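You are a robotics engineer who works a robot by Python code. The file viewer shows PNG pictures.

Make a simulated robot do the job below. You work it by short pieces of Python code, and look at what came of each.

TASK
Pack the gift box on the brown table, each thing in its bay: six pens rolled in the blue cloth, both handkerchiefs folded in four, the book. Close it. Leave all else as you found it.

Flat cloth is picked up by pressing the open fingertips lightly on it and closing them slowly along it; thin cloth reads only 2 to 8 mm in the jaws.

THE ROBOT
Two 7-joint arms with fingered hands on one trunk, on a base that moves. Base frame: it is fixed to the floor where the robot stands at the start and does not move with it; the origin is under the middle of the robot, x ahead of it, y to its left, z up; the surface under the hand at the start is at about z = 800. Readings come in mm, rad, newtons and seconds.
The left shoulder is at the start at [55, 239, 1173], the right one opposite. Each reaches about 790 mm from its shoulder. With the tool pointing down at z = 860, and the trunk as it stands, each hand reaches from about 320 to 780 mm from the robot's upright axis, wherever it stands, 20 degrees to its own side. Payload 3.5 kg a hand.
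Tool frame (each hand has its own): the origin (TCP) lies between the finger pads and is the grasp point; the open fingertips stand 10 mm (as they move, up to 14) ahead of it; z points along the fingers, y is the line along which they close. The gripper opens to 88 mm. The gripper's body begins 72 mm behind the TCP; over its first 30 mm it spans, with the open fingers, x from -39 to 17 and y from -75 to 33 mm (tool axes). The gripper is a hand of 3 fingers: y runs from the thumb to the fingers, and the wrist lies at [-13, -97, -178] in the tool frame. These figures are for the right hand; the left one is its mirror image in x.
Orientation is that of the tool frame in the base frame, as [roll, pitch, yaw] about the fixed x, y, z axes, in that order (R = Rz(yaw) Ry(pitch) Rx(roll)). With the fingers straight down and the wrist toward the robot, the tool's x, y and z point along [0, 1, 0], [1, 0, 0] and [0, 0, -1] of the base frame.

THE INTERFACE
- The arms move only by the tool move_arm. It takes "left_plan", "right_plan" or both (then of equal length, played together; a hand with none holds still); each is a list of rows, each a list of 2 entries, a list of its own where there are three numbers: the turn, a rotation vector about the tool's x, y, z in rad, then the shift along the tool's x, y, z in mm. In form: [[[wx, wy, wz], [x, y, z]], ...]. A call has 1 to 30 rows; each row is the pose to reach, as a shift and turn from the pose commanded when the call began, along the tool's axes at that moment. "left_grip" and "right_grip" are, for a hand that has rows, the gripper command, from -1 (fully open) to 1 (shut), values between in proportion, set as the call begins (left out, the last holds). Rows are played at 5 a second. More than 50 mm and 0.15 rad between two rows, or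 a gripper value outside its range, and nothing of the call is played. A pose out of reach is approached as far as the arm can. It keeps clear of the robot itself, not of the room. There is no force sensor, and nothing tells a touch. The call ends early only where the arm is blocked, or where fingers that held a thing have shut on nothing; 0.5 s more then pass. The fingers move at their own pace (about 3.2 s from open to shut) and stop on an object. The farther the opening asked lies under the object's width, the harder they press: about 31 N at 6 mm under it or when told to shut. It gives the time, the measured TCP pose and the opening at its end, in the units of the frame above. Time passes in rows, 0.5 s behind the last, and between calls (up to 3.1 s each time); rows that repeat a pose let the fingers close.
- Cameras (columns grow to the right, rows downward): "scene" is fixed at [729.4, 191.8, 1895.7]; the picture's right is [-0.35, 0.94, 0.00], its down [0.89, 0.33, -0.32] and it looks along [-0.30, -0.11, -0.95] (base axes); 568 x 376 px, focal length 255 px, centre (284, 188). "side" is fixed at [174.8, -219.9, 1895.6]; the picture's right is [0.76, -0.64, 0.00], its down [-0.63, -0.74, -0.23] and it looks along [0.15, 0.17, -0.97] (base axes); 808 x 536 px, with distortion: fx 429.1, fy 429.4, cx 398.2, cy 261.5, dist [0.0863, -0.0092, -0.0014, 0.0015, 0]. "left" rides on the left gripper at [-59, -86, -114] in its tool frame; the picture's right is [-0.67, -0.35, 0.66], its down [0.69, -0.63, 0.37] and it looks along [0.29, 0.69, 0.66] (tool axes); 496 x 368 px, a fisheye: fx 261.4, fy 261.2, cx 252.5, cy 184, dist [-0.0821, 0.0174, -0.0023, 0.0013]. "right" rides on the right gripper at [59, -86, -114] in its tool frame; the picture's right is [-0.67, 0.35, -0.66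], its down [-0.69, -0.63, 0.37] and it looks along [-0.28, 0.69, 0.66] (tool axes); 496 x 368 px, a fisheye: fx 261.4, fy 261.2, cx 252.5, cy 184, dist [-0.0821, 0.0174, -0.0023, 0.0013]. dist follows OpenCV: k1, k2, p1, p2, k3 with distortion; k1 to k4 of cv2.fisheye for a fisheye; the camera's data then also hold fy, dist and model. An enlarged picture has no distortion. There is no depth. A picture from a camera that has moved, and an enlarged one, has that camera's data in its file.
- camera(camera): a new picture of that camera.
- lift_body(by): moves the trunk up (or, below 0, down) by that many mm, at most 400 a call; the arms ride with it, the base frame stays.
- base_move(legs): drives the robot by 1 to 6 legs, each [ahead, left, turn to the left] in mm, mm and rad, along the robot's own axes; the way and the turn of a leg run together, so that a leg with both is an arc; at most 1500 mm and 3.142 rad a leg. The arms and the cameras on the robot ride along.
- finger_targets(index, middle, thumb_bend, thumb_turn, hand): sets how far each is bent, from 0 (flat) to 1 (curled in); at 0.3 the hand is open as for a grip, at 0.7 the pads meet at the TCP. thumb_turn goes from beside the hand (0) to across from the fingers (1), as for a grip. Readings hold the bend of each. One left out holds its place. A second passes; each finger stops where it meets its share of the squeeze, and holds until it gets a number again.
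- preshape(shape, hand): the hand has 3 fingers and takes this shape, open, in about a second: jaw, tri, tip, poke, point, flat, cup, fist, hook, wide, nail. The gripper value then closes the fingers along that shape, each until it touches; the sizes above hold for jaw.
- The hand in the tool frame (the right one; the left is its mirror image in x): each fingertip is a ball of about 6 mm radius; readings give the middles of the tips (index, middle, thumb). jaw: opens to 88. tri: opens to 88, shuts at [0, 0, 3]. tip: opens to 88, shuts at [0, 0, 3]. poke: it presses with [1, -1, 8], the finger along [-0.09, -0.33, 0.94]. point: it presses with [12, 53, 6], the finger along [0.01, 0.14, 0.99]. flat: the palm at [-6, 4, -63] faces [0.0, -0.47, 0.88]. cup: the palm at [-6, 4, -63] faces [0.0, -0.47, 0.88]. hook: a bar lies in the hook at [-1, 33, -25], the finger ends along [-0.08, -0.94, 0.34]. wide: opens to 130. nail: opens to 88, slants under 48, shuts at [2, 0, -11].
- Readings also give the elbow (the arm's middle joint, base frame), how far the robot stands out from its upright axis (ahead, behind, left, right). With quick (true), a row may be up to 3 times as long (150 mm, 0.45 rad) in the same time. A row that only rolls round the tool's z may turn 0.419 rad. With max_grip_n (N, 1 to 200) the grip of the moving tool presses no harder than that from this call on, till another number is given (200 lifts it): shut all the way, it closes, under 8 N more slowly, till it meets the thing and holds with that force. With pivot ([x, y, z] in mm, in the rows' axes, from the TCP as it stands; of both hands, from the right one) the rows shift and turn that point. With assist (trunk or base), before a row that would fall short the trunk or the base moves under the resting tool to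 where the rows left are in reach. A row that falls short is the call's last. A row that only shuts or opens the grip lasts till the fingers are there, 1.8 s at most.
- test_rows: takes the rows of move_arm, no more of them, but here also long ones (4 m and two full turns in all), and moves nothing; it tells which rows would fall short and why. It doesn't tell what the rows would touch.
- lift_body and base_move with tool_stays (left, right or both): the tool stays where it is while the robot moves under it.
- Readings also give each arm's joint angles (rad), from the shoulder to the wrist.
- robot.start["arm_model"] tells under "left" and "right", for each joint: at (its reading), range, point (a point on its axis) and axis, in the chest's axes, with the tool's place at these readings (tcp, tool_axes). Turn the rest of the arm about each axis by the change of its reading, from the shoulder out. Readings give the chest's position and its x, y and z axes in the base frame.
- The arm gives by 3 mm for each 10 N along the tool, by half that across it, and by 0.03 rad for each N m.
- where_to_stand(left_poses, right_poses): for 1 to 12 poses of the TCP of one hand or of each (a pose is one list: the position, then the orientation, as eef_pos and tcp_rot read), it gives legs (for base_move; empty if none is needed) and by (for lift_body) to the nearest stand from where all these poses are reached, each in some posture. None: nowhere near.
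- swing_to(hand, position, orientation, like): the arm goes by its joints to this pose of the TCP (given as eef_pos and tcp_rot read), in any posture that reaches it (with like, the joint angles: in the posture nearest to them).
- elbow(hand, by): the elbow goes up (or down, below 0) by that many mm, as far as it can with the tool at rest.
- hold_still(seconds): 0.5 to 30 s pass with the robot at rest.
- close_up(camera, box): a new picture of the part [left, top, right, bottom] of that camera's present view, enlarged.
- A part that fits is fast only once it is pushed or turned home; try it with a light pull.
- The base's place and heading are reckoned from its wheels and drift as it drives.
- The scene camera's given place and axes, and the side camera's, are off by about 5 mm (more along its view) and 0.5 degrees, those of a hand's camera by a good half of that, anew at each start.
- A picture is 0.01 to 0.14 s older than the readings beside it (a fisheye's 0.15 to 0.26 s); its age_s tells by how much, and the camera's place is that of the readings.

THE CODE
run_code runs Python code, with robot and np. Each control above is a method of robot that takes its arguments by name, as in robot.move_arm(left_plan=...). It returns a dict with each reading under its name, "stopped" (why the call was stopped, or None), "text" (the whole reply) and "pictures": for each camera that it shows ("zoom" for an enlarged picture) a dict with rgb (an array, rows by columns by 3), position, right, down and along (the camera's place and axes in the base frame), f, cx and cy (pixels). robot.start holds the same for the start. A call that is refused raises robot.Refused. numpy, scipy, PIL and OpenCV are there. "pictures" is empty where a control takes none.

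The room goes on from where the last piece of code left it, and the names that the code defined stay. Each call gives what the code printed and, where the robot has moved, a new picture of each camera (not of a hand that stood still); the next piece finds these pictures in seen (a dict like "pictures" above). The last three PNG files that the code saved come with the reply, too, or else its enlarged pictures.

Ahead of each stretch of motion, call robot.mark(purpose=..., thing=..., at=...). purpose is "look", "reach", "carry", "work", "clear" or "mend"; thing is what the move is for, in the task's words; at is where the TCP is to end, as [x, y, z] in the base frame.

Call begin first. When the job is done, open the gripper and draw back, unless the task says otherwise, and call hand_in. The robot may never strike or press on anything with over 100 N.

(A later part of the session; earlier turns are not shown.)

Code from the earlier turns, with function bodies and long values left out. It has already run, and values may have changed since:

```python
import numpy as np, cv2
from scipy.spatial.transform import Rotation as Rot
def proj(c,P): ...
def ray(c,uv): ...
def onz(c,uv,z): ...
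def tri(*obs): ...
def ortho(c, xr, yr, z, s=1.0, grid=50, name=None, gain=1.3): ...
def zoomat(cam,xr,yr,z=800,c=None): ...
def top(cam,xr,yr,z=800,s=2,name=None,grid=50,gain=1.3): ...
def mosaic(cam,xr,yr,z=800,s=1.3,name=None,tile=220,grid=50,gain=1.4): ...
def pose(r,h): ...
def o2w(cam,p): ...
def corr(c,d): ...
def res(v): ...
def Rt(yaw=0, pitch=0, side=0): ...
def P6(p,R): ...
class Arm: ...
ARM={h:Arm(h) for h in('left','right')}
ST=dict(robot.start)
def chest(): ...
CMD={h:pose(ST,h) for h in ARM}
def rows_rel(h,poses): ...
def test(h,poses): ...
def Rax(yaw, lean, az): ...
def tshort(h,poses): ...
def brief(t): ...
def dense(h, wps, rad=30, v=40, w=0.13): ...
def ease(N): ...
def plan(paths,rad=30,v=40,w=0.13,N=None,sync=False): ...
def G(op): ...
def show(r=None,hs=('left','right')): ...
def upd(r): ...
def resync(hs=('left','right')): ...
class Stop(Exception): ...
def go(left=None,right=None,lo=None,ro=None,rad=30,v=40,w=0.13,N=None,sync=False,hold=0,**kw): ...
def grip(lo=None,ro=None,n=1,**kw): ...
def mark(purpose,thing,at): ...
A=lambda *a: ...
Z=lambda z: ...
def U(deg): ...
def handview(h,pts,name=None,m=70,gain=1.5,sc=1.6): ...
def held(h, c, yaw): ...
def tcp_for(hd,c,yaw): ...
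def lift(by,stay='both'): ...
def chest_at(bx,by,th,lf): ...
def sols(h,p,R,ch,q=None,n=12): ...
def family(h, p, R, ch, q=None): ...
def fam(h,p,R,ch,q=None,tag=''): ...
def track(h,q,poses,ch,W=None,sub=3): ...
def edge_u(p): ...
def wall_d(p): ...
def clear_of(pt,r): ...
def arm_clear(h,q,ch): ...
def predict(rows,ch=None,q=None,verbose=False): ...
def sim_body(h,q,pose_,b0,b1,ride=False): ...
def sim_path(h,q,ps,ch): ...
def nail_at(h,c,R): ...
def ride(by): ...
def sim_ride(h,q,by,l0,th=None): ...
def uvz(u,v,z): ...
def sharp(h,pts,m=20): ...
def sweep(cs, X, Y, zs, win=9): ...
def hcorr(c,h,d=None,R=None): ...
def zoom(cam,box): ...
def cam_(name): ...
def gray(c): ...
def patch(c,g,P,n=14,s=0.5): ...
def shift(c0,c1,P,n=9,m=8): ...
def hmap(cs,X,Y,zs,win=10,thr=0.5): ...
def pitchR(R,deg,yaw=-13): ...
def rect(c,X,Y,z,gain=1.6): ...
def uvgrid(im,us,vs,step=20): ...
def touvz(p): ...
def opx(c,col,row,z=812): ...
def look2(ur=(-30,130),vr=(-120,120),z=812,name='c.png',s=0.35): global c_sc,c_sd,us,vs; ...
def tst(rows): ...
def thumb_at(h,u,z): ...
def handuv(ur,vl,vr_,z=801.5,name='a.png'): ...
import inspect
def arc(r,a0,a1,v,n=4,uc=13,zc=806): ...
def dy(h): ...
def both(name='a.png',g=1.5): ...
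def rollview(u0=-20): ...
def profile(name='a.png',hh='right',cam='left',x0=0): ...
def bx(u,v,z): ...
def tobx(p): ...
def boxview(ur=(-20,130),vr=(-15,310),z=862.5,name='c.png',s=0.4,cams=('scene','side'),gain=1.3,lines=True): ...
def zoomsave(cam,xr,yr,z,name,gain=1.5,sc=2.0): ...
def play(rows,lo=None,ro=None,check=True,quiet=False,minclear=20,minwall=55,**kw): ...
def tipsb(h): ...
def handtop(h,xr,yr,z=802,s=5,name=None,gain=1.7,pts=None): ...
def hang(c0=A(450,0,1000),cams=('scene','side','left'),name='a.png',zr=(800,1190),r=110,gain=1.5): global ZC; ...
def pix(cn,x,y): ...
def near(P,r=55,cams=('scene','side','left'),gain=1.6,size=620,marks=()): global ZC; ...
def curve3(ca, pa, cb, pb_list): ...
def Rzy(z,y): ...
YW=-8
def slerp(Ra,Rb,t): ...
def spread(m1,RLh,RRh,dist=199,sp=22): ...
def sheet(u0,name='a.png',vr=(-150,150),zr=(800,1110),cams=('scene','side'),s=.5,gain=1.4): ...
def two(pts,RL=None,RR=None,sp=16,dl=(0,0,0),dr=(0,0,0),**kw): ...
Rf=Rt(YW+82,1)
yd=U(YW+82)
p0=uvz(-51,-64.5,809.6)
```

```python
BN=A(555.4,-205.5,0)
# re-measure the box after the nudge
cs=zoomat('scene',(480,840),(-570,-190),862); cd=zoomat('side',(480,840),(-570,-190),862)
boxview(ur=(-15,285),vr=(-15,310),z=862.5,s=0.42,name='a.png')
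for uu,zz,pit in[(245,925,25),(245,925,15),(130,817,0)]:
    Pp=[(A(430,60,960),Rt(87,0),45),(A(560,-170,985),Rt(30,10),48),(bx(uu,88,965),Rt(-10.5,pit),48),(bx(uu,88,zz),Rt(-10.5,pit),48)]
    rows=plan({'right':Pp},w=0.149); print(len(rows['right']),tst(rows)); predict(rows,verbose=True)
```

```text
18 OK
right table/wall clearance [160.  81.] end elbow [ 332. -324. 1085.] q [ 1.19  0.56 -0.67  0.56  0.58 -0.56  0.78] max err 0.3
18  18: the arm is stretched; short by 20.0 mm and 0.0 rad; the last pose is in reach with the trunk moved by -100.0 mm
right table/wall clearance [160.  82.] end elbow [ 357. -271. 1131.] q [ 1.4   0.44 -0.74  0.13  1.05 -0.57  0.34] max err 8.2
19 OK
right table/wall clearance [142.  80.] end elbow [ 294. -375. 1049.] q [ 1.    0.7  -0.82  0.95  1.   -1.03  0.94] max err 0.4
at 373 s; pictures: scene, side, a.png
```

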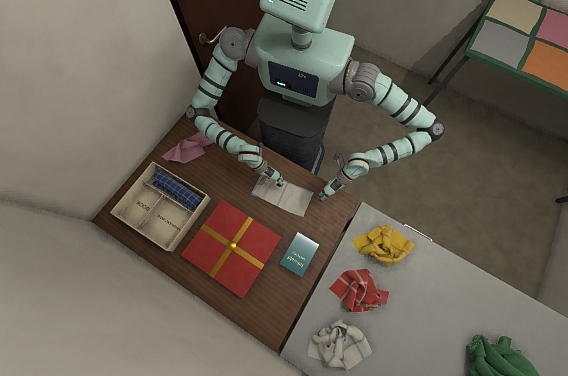

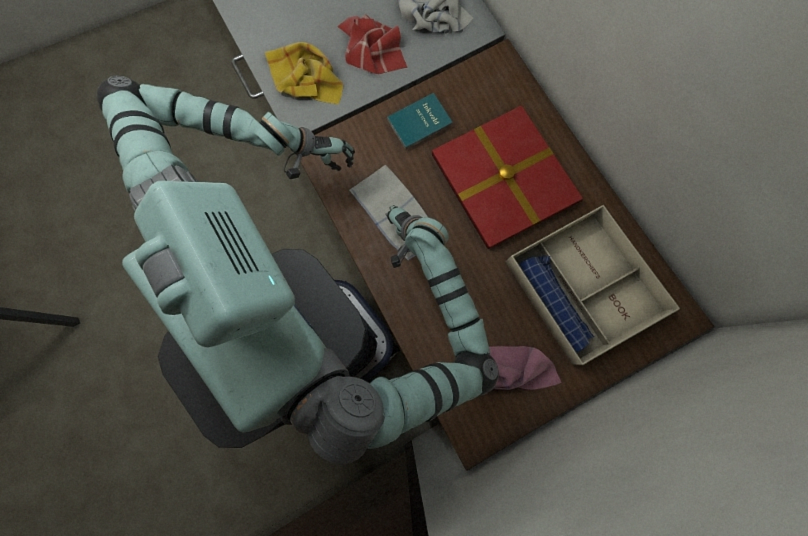

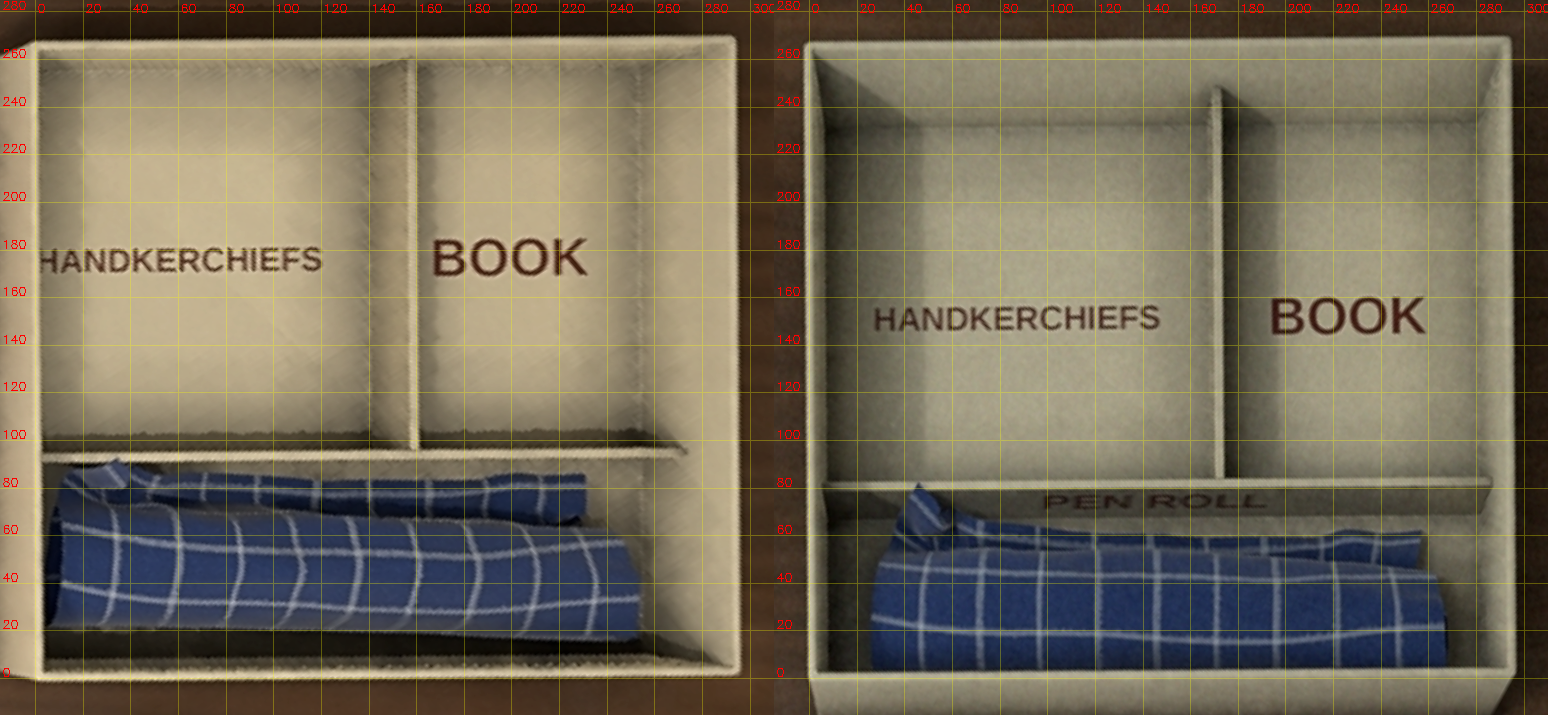

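```python
BN=A(555.6,-205.7,0); bu=U(-10.4); bv=U(-100.4)
Rm=Rt(87,1); pm=uvz(-9,10.5,809.8)
mark('reach','white handkerchief',pm)
go(right=[(pm+Z(22),Rm,18),(pm,Rm,8)],ro=38,hold=1,rad=12)
print([touvz(t).round(1) for t in tipsb('right')])
grip(ro=0,n=9,max_grip_n=7)
print(dy('right'))
near(uvz(-9,10,810),45,cams=('right','left'),gain=1.7,size=600)
look2((-100,100),(-130,180),z=803,s=0.42)
```

```text
right p [422.   82.6 810.5] err [-0.5  0.9  0.7] rot 0.005 open 38.6 elbow [296.0, -273.0, 995.0] q [0.98, 0.33, -1.05, 1.48, 1.47, -1.16, -0.1] 
    tips [[417.9, 106.6, 808.2], [432.1, 106.8, 808.0], [420.8, 57.0, 807.8]]
t 375.1 stopped None chest [4.4, 0.7, 1177.4]
[array([-17. ,  34.6, 808.2]), array([ -3.1,  36.7, 808. ]), array([ -7.3, -14.2, 807.8])]
right p [422.4  81.9 810.7] err [-0.1  0.2  0.9] rot 0.005 open 0.0 elbow [296.0, -273.0, 995.0] q [0.98, 0.33, -1.05, 1.48, 1.47, -1.16, -0.1] 
    tips [[416.7, 83.7, 808.0], [431.1, 79.7, 807.8], [424.0, 79.7, 806.9]]
t 379.5 stopped None chest [4.5, 0.5, 1177.4]
(np.float64(2.0), np.float64(14.6))
at 380 s; pictures: scene, right, side, a.png, b.png, c.png
```

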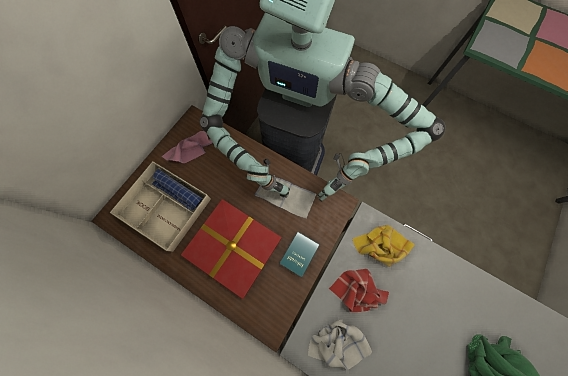

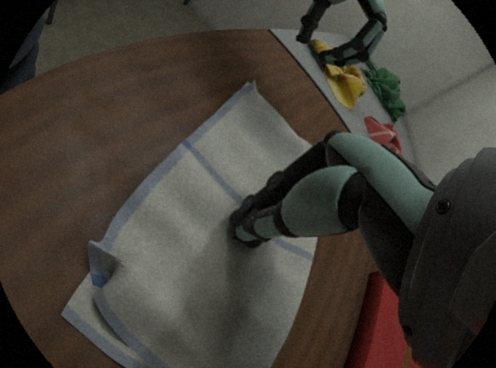

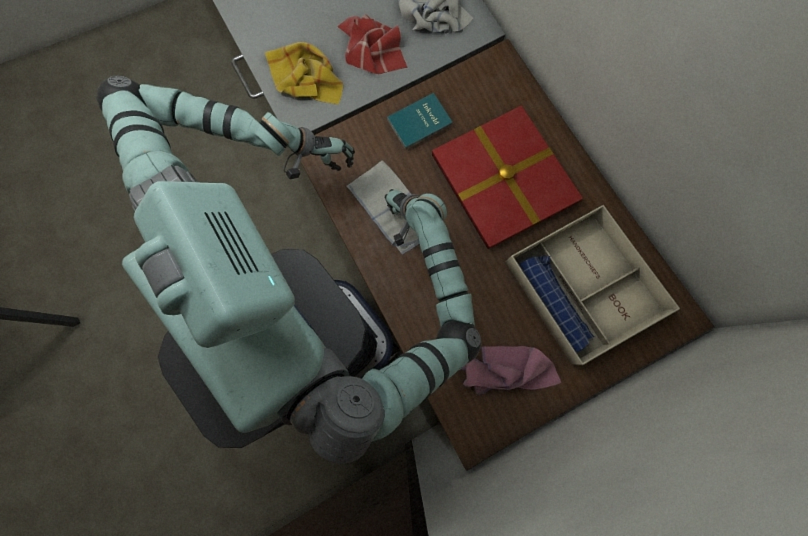

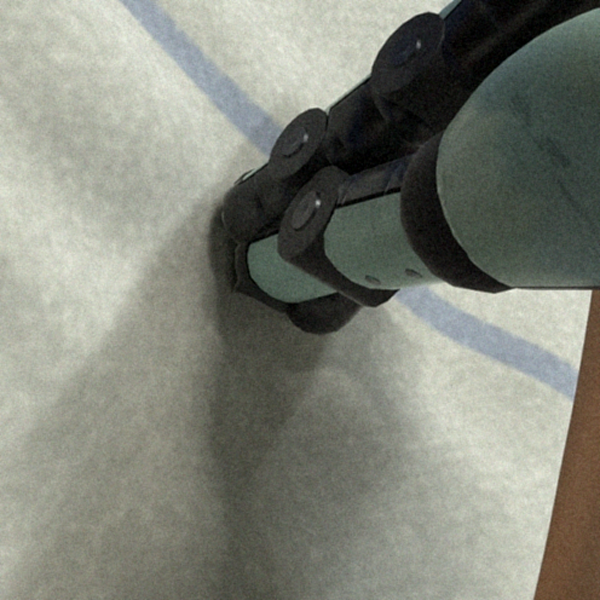

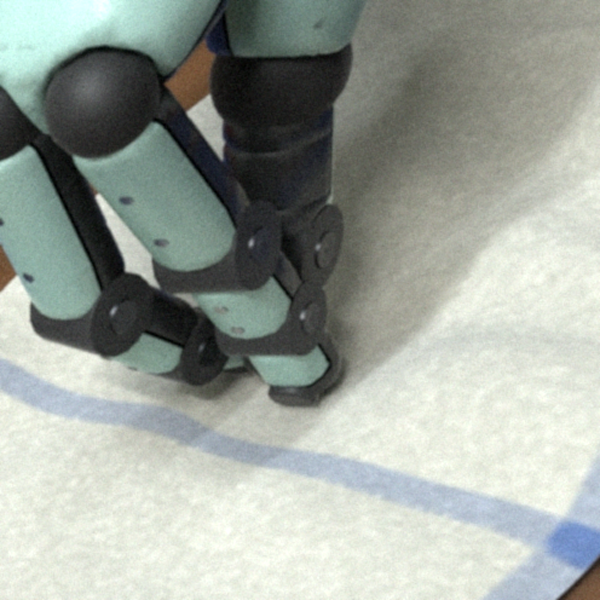

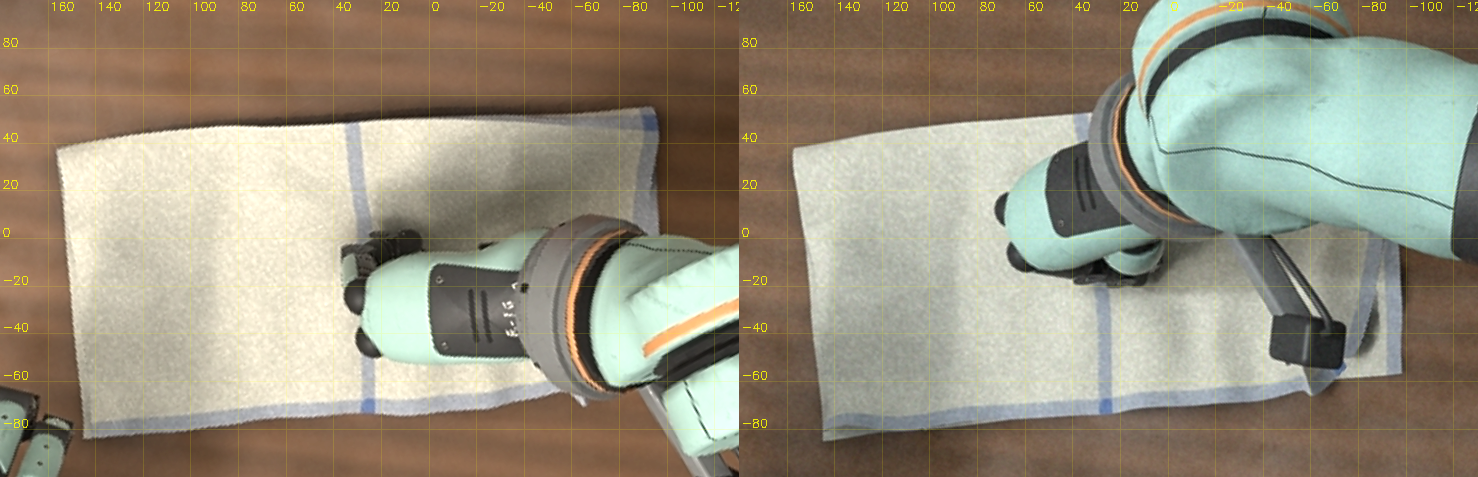

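```python
Rm=Rt(85.5,-0.5); pm=uvz(-10,26,808.0)
mark('mend','white handkerchief',pm)
go(right=[(uvz(-9,12,819),Rm,6)],quiet=True)
go(right=[(pm+Z(10),Rm,4),(pm,Rm,4)],ro=38,N=9,hold=1,rad=5,max_grip_n=12)
print([touvz(t).round(1) for t in tipsb('right')])
grip(ro=0,n=9,max_grip_n=8)
print(dy('right'))
near(uvz(-10,26,810),45,cams=('right','left'),gain=1.7,size=600)
look2((-100,100),(-130,180),z=803,s=0.42)
```

```text
right p [423.7  98.3 810.6] err [-0.   1.2  2.6] rot 0.004 open 36.7 elbow [300.0, -256.0, 998.0] q [1.0, 0.28, -1.07, 1.44, 1.43, -1.16, -0.05] 
    tips [[420.7, 121.8, 806.4], [434.5, 122.1, 807.1], [422.0, 72.4, 807.6]]
t 383.1 stopped None chest [4.3, 0.4, 1177.4]
[array([-16.4,  50. , 806.4]), array([ -2.8,  52.2, 807.1]), array([ -8.3,   1.3, 807.6])]
right p [423.   98.7 811. ] err [-0.7  1.6  3. ] rot 0.002 open 0.0 elbow [300.0, -255.0, 998.0] q [1.0, 0.28, -1.07, 1.44, 1.44, -1.16, -0.04] 
    tips [[417.8, 104.0, 806.6], [432.8, 101.7, 807.8], [423.3, 90.3, 807.6]]
t 386.9 stopped None chest [4.0, 0.7, 1177.4]
(np.float64(12.6), np.float64(15.1))
at 387 s; pictures: scene, right, side, a.png, b.png, c.png
```

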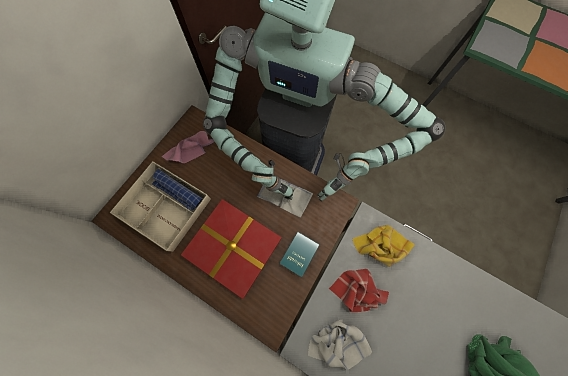

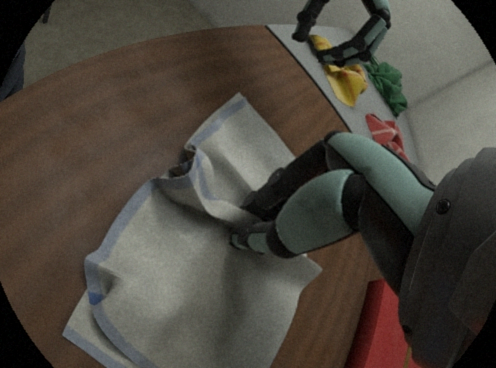

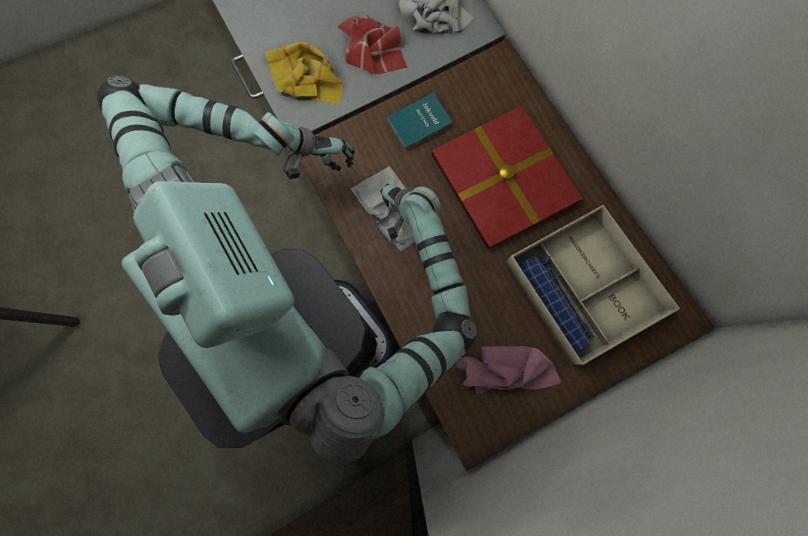

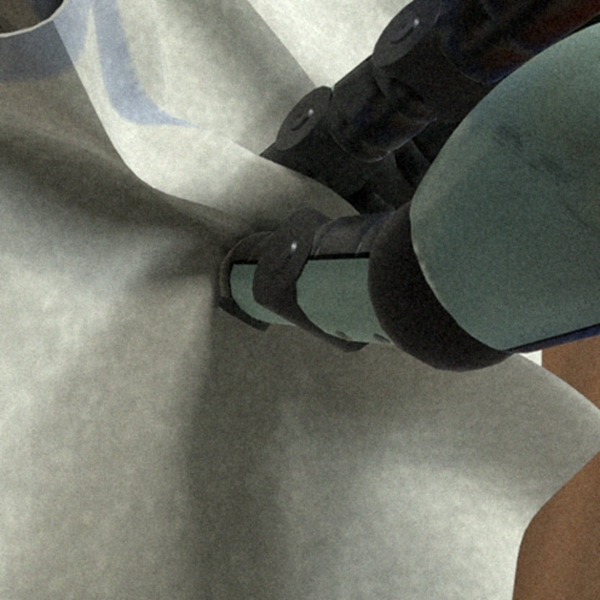

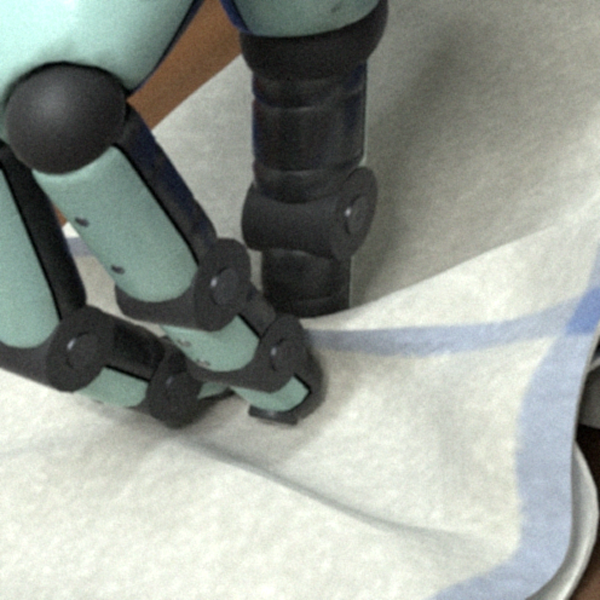

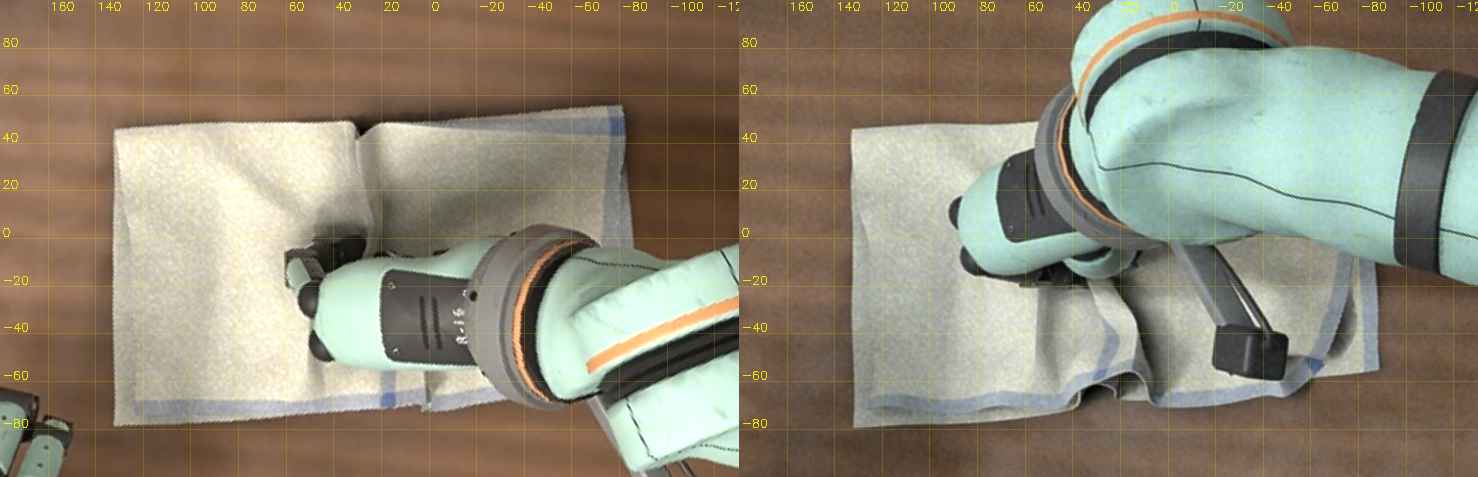

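```python
mark('work','white handkerchief',uvz(-5,15,955))
go(right=[(pm+Z(50),Rm,10),(uvz(0,15,950),Rt(75,0),14)])
print(dy('right'))
near(uvz(0,15,895),90,cams=('scene','left','right'),gain=1.6,size=700)
```

```text
right p [431.4  85.8 949.5] err [-0.7  0.9 -0.5] rot 0.007 open 0.0 elbow [336.0, -280.0, 1067.0] q [1.21, 0.42, -0.98, 1.72, 1.53, -1.39, 0.46] 
    tips [[427.2, 91.9, 945.2], [441.6, 87.1, 946.3], [429.6, 79.7, 946.1]]
t 390.0 stopped None chest [4.6, 0.8, 1178.1]
(np.float64(10.6), np.float64(15.1))
at 391 s; pictures: scene, right, side, a.png, b.png, c.png
```

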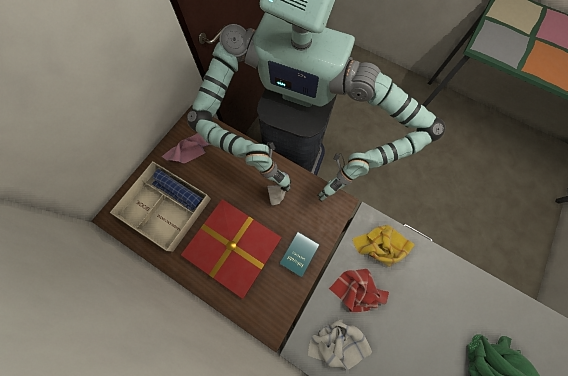

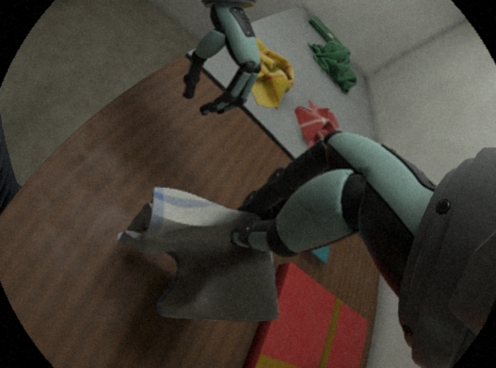

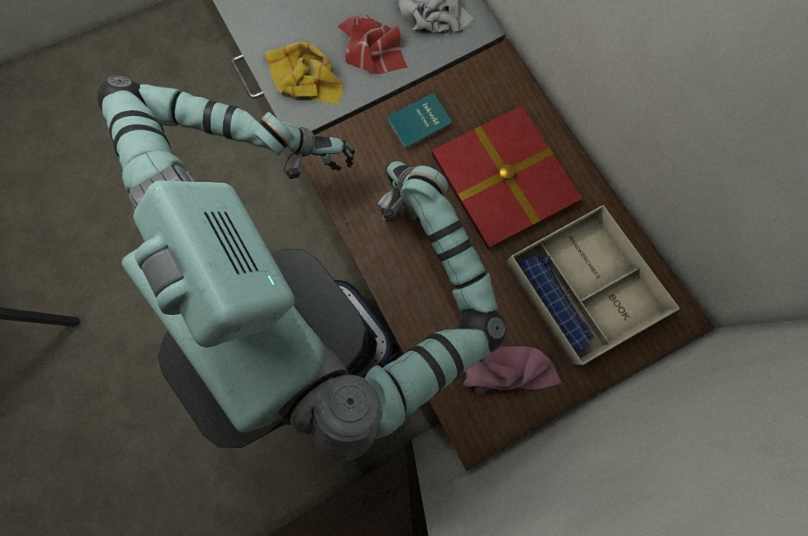

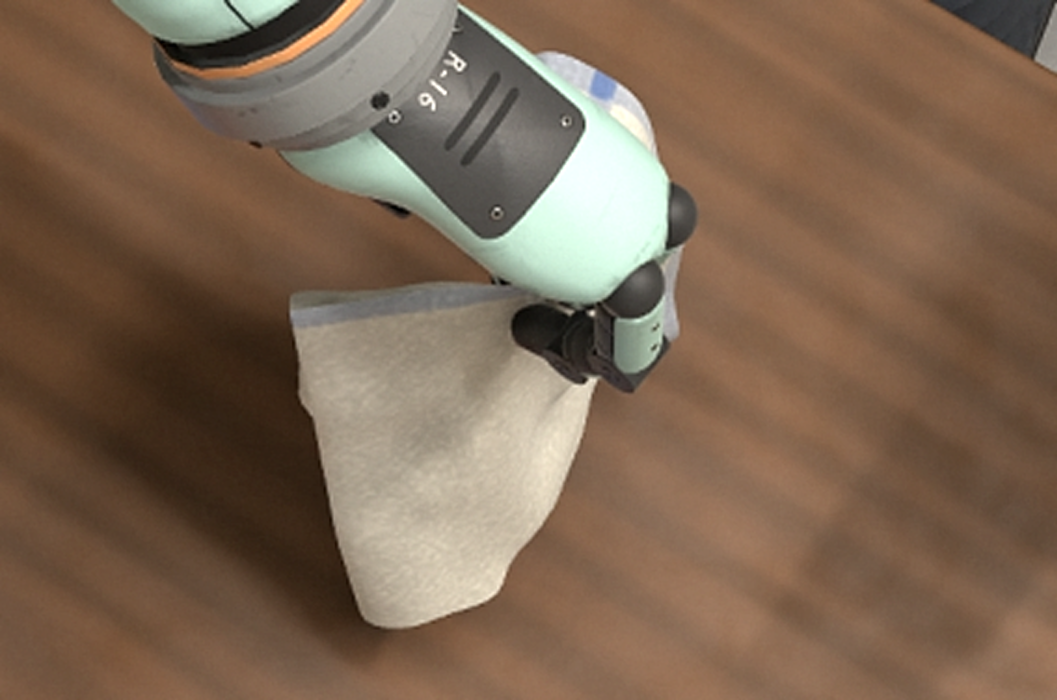

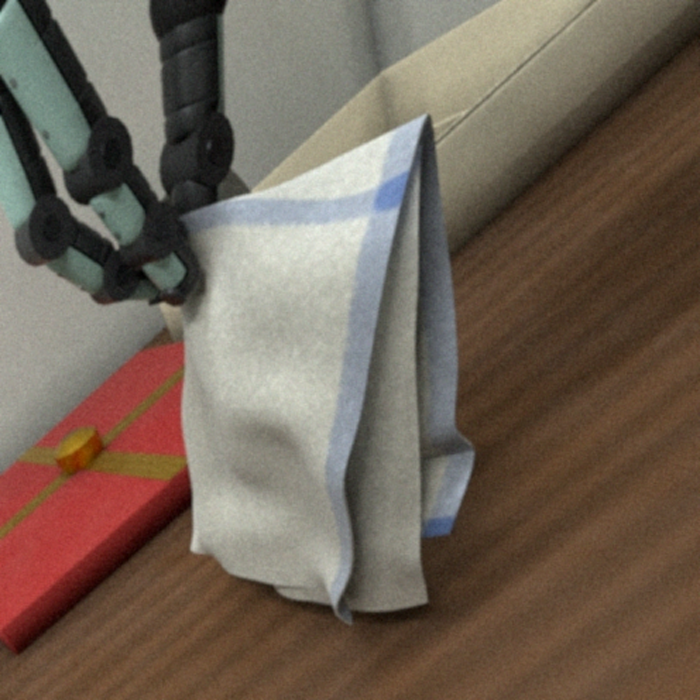

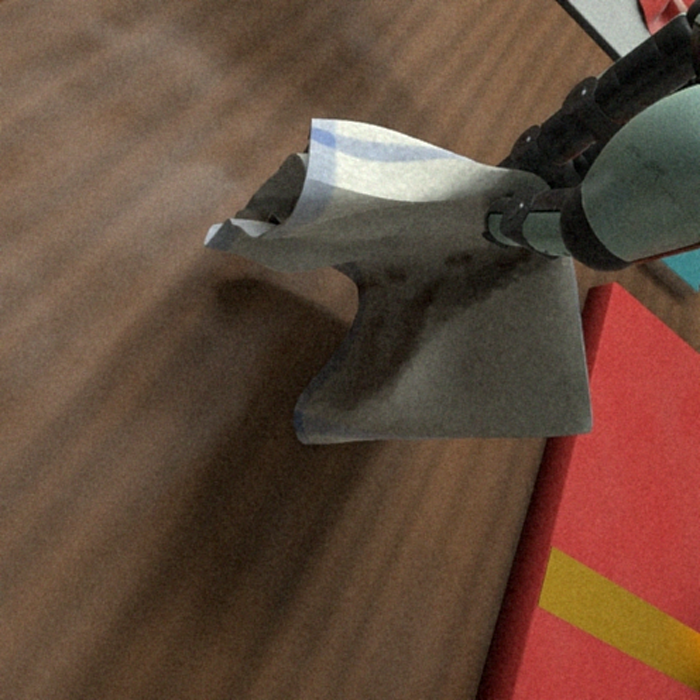

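```python
p,R=pose(ST,'right')
for nm,o in [('crest far',[('scene',291,294),('right',592,430)]),('crest near',[('scene',548,52),('left',428,115),('right',312,119)]),('bot far',[('scene',372,622),('right',300,440)]),('bot near thumb',[('left',450,535),('right',207,243)]),('bot bend',[('scene',497,597),('left',192,551)]),('bot near fingers',[('left',349,622),('scene',676,338)])]:
    P,e=tri(*[pix(*a) for a in o]); print(nm,'tool',(R.T@(P-p)).round(0),'base',P.round(0),e)
near(uvz(0,15,895),80,cams=('side',),gain=1.6,size=700)
```

```text
crest far tool [-37. -42.  -9.] base [456.  36. 958.] [2.0, 2.0]
crest near tool [ 55. -28.   2.] base [371.  73. 948.] [8.5, 2.4, 8.5]
bot far tool [-51. -31. 221.] base [473.  42. 729.] [9.7, 9.7]
bot near thumb tool [ 53. -23. 107.] base [375.  77. 842.] [0.5, 0.5]
bot bend tool [-43.  16. 109.] base [477.  90. 841.] [2.1, 2.1]
bot near fingers tool [ 42.  12. 120.] base [394. 108. 829.] [1.8, 1.8]
at 391 s; pictures: a.png
```

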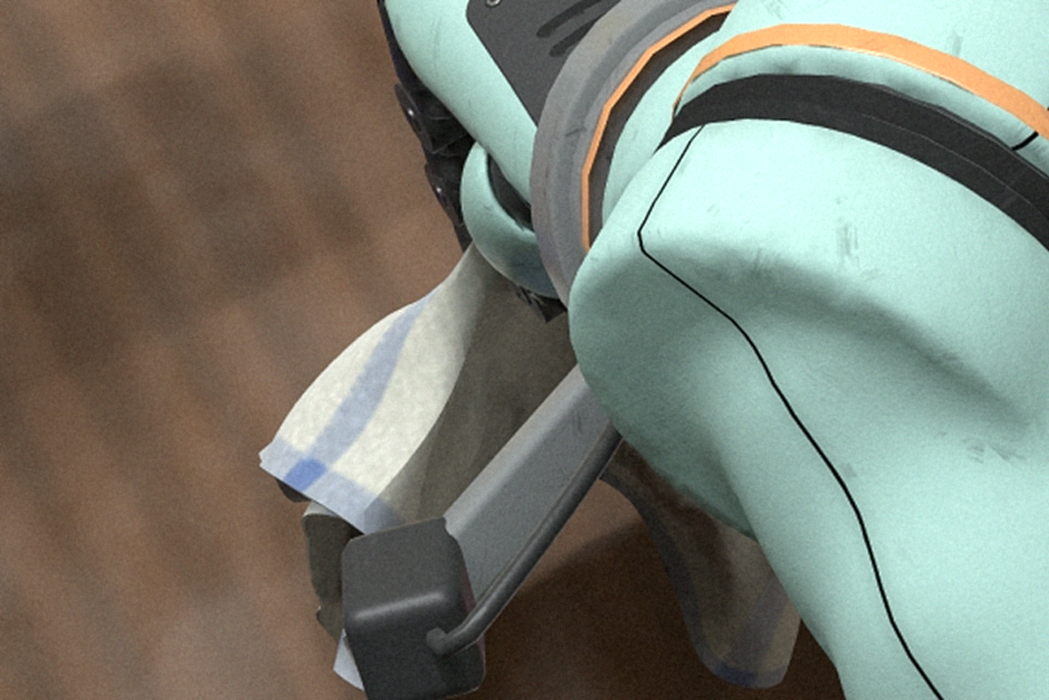

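```python
RH=lambda pit:Rt(-10.4,pit)
P1=[(A(490,-80,1000),Rt(35,0),32),(bx(0,88,1000),RH(0),32),(bx(60,88,975),RH(0),22)]
for pit,uu,zz in[(15,228,842),(20,228,842),(25,232,842)]:
    P2=[(bx(118,88,925),RH(3),16),(bx(180,88,872),RH(pit*.6),16),(bx(uu,88,zz),RH(pit),16)]
    rows=plan({'right':P1+P2},w=0.149,v=48); print(len(rows['right']),tst(rows) if len(rows['right'])<=30 else 'long'); predict(rows,verbose=True)
```

```text
30  29: the arm is stretched; short by 7.0 mm and 0.017 rad; the last pose is in reach with the trunk moved by -100.0 mm
right table/wall clearance [129.  43.] end elbow [ 340. -292. 1083.] q [ 1.29  0.49 -1.46  0.29  1.37 -0.37  0.66] max err 18.6
30  30: the arm is stretched; short by 5.0 mm and 0.017 rad; the last pose is in reach with the trunk moved by -100.0 mm
right table/wall clearance [123.  43.] end elbow [ 340. -278. 1077.] q [ 1.24  0.42 -0.97  0.19  0.91 -0.31  0.59] max err 7.1
31 long
right table/wall clearance [110.  42.] end elbow [ 337. -277. 1070.] q [ 1.22  0.42 -1.    0.19  0.6  -0.21  0.87] max err 5.0
at 391 s; pictures: scene, side
```

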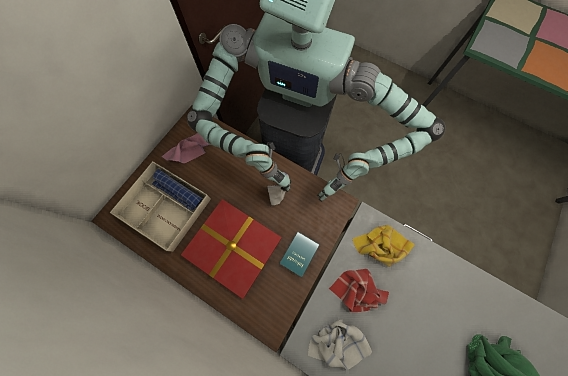

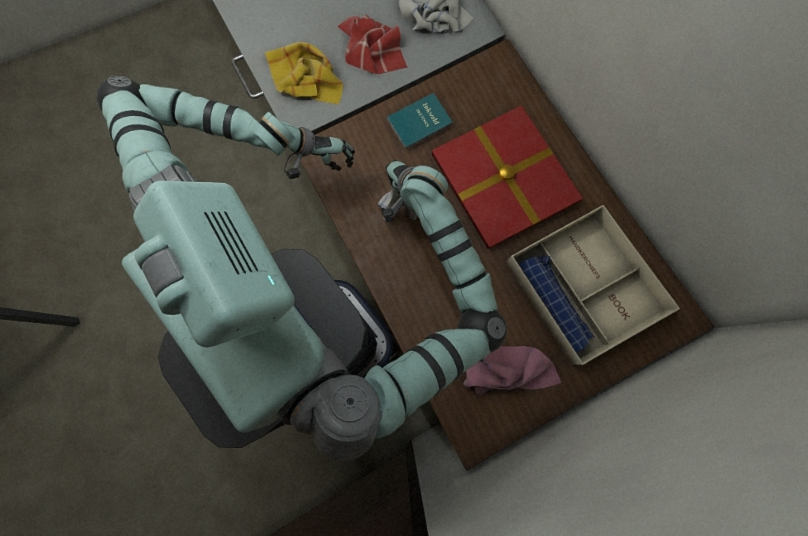

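```python
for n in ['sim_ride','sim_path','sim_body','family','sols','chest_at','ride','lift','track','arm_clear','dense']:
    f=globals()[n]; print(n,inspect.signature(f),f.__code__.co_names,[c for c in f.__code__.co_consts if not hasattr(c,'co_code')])
print(chest(),chest_at(-70))
```

```text
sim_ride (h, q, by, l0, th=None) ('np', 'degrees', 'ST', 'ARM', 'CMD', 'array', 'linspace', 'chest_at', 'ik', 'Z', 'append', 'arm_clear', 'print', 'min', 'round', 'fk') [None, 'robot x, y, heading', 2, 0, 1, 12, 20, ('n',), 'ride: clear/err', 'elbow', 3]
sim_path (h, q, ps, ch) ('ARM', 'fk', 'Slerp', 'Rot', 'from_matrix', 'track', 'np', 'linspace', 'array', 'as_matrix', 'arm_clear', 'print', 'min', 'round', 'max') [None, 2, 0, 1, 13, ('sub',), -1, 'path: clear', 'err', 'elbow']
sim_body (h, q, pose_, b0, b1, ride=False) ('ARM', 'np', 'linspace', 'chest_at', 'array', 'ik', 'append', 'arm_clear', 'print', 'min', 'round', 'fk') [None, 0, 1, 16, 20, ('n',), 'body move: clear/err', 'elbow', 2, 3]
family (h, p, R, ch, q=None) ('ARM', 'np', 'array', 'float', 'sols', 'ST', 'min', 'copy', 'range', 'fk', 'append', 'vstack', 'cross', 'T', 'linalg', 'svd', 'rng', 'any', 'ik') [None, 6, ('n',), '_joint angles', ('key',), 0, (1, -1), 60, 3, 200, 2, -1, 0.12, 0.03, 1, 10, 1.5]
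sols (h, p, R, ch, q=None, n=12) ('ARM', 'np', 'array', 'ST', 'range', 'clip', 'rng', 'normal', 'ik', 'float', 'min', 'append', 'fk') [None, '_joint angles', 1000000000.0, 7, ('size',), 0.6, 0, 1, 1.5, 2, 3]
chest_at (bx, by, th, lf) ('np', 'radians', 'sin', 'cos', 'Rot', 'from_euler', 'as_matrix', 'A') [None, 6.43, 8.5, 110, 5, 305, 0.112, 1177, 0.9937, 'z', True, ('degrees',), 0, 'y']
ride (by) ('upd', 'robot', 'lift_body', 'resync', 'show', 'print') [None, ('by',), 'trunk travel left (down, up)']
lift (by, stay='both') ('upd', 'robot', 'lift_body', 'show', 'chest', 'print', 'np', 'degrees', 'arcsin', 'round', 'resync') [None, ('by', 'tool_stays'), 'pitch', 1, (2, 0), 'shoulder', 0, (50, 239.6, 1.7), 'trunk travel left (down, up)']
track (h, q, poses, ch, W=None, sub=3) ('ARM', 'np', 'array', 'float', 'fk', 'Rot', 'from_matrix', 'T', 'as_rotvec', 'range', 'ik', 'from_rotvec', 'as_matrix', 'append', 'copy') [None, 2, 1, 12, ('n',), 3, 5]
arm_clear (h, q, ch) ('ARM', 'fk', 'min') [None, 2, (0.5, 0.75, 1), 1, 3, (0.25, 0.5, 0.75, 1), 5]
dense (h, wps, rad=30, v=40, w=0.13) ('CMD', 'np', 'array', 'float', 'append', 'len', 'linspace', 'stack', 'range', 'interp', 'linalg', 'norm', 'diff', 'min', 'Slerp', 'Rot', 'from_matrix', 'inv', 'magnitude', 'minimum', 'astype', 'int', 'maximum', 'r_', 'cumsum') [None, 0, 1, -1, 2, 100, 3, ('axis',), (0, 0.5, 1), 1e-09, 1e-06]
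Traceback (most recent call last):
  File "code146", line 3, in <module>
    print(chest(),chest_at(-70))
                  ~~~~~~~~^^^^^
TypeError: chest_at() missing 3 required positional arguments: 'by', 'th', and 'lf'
at 391 s; pictures: none, as the robot has not moved
```

```python
def poses_of(h,wps,start,rad=30):
    old=CMD[h]; CMD[h]=start
    try: rows=plan({h:wps},rad=rad,v=40,w=0.13)[h]
    finally: CMD[h]=old
    return rows
def simseq(h,steps,body=None,q=None,start=None,verbose=True):
    xy=ST['robot x, y, heading']
    body=list(body or (xy[0],xy[1],np.degrees(xy[2]),LF)); q=np.array(ST[h+'_joint angles'] if q is None else q,float); cur=start or CMD[h]
    for kind,arg in steps:
        cl=[];er=[]
        if kind=='path':
            rows=poses_of(h,arg,cur); ch=chest_at(*body)
            for p,R in rows:
                for k in (0.34,0.67,1):
                    pp=cur[0]*(1-k)+p*k; RR=slerp(cur[1],R,k); q,e=ikq(h,q,pp,RR,ch); er.append(e); cl.append(arm_clear(h,q,ch))
                cur=(p,R)
        else:
            b0=np.array(body,float); b1=b0+np.array(arg,float); c0=cur
            for k in np.linspace(0,1,16)[1:]:
                b=b0*(1-k)+b1*k; ch=chest_at(*b)
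                if kind=='ride':
                    Rz=Rot.from_euler('z',b[2]-b0[2],degrees=True).as_matrix()
                    cur=(Rz@(c0[0]-A(b0[0],b0[1],0))+A(b[0],b[1],b[3]-b0[3]),Rz@c0[1])
                q,e=ikq(h,q,cur[0],cur[1],ch); er.append(e); cl.append(arm_clear(h,q,ch))
            body=list(b1)
        cl=np.array(cl)
        if verbose: print(h,kind,'clear',cl.min(0).round(0),'err',round(max(er),1),'q',q.round(2),'elbow',elbow_of(h,q,ch).round(0),'p',cur[0].round(0))
    return q,cur,body
print(type(ARM['right']),[a for a in dir(ARM['right']) if not a.startswith('_')])
Ar=ARM['right']; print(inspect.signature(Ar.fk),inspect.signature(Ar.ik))
ch=chest(); q=np.array(ST['right_joint angles']); f=Ar.fk(q,ch); print([np.shape(x) for x in f]); print(f[2][3])
o=Ar.ik(q,CMD['right'][0],CMD['right'][1],ch); print(o)
print(chest_at(1.6,-1.4,-0.6,0),ch)
```

```text
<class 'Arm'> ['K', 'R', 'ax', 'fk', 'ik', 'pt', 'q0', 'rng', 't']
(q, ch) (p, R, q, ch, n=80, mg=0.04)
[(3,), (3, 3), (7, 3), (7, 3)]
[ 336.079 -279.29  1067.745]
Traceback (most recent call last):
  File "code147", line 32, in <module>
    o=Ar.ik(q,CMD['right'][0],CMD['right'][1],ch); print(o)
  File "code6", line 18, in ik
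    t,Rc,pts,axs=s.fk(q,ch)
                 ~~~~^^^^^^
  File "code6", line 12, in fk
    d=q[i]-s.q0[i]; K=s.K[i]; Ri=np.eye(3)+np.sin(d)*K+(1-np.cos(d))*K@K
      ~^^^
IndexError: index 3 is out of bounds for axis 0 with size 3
at 391 s; pictures: none, as the robot has not moved
```

```python
o=Ar.ik(CMD['right'][0],CMD['right'][1],q,ch); print(o)
def ikq(h,q,p,R,ch):
    o=ARM[h].ik(p,R,q,ch,n=15); qq=np.array(o[0]); t,Rc,_,_=ARM[h].fk(qq,ch)
    return qq,np.linalg.norm(t-p)+100*Rot.from_matrix(Rc.T@R).magnitude()
def elbow_of(h,q,ch): return ARM[h].fk(q,ch)[2][3]
LF=0
for lf in(-60,-80):
    print('lift',lf)
    simseq('right',[('path',[(A(500,-60,1020),Rt(35,0)),(bx(30,70,1010-lf*.6),RH(0)),(bx(75,88,965-lf),RH(0))]),('ride',(0,0,0,lf)),
                ('path',[(bx(118,88,925),RH(3)),(bx(180,88,872),RH(8)),(bx(230,88,842),RH(12))])])
    simseq('left',[('path',[(A(430,260,875-lf),Rt(-25,0,-12))]),('ride',(0,0,0,lf))])
```

```text
(array([ 1.21 ,  0.425, -0.975,  1.717,  1.541, -1.387,  0.454]), np.float64(0.02599577458742767))
lift -60
right path clear [216.  65.] err 0.3 q [ 1.19  1.09 -0.82  1.56  1.44 -1.58  1.32] elbow [ 276. -451. 1153.] p [ 613. -306. 1025.]
right ride clear [237.  64.] err 0.0 q [ 1.22  1.18 -0.77  1.68  1.48 -1.62  1.39] elbow [ 286. -465. 1090.] p [ 613. -306.  965.]
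right path clear [143.  65.] err 0.3 q [ 1.26  0.72 -0.86  0.77  0.97 -0.86  0.85] elbow [ 351. -360. 1028.] p [ 766. -334.  842.]
left path clear [188. 848.] err 0.0 q [ 0.56  1.5  -0.64  2.15  1.56 -0.86  0.7 ] elbow [ 146.  527. 1156.] p [430. 260. 935.]
left ride clear [193. 861.] err 0.0 q [ 0.53  1.62 -0.57  2.24  1.54 -0.78  0.74] elbow [ 154.  531. 1114.] p [430. 260. 875.]
lift -80
right path clear [216.  66.] err 0.3 q [ 1.23  1.1  -0.81  1.55  1.48 -1.62  1.33] elbow [ 278. -450. 1163.] p [ 613. -306. 1045.]
right ride clear [226.  61.] err 0.0 q [ 1.28  1.22 -0.76  1.71  1.54 -1.68  1.42] elbow [ 292. -469. 1079.] p [ 613. -306.  965.]
right path clear [143.  63.] err 0.3 q [ 1.27  0.79 -0.83  0.91  0.98 -0.95  0.92] elbow [ 352. -377. 1010.] p [ 766. -334.  842.]
left path clear [186. 846.] err 0.0 q [ 0.58  1.53 -0.61  2.17  1.63 -0.9   0.7 ] elbow [ 144.  528. 1166.] p [430. 260. 955.]
left ride clear [193. 862.] err 0.1 q [ 0.53  1.71 -0.5   2.29  1.61 -0.77  0.74] elbow [ 155.  531. 1117.] p [430. 260. 875.]
at 391 s; pictures: none, as the robot has not moved
```

```python
simseq('left',[('stay',(0,0,0,-60))])
mark('carry','white handkerchief',bx(230,88,842))
go(right=[(A(500,-60,1010),Rt(35,0),30),(bx(30,70,1028),RH(0),30),(bx(72,88,1025),RH(0),20)],rad=50,w=0.11)
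r=robot.lift_body(by=-60,tool_stays='left'); upd(r); resync(); show(); LF=-60
print(dy('right'))
p,R=pose(ST,'right'); print(tobx(p))
near(p+Z(-60),85,cams=('scene','right','side'),gain=1.6,size=700)
```

```text
left stay clear [174. 842.] err 4.9 q [-0.07  1.34 -0.    2.47  1.16 -0.93  0.97] elbow [  77.  532. 1031.] p [384. 243. 875.]
right p [ 610.8 -304.8 1024.7] err [ 0.3  0.5 -0.3] rot 0.006 open 0.0 elbow [272.0, -450.0, 1152.0] q [1.18, 1.09, -0.81, 1.57, 1.44, -1.58, 1.32] 
    tips [[616.6, -300.2, 1020.4], [611.9, -314.9, 1021.5], [604.6, -303.5, 1021.3]]
t 395.4 stopped None chest [4.8, 0.1, 1177.9]
left p [383.5 243.1 875.4] err [0. 0. 0.] rot 0.0 open 14.8 elbow [100.0, 539.9, 1102.0] q [0.0, 1.59, -0.19, 2.49, 0.88, -0.72, 1.25] 
    tips [[395.3, 233.1, 876.1], [400.0, 245.8, 873.1], [371.3, 246.9, 869.7]]
right p [ 609.9 -304.6  965.5] err [0. 0. 0.] rot 0.0 open 0.0 elbow [281.0, -463.0, 1085.0] q [1.19, 1.16, -0.75, 1.68, 1.46, -1.64, 1.39] 
    tips [[615.7, -300.0, 961.2], [611.0, -314.7, 962.4], [603.7, -303.3, 962.1]]
t 397.2 stopped None chest [26.5, -0.1, 1115.5]
(np.float64(10.2), np.float64(15.3))
[ 71.261  87.473 965.5  ]
at 397 s; pictures: scene, right, side, a.png, b.png, c.png
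```

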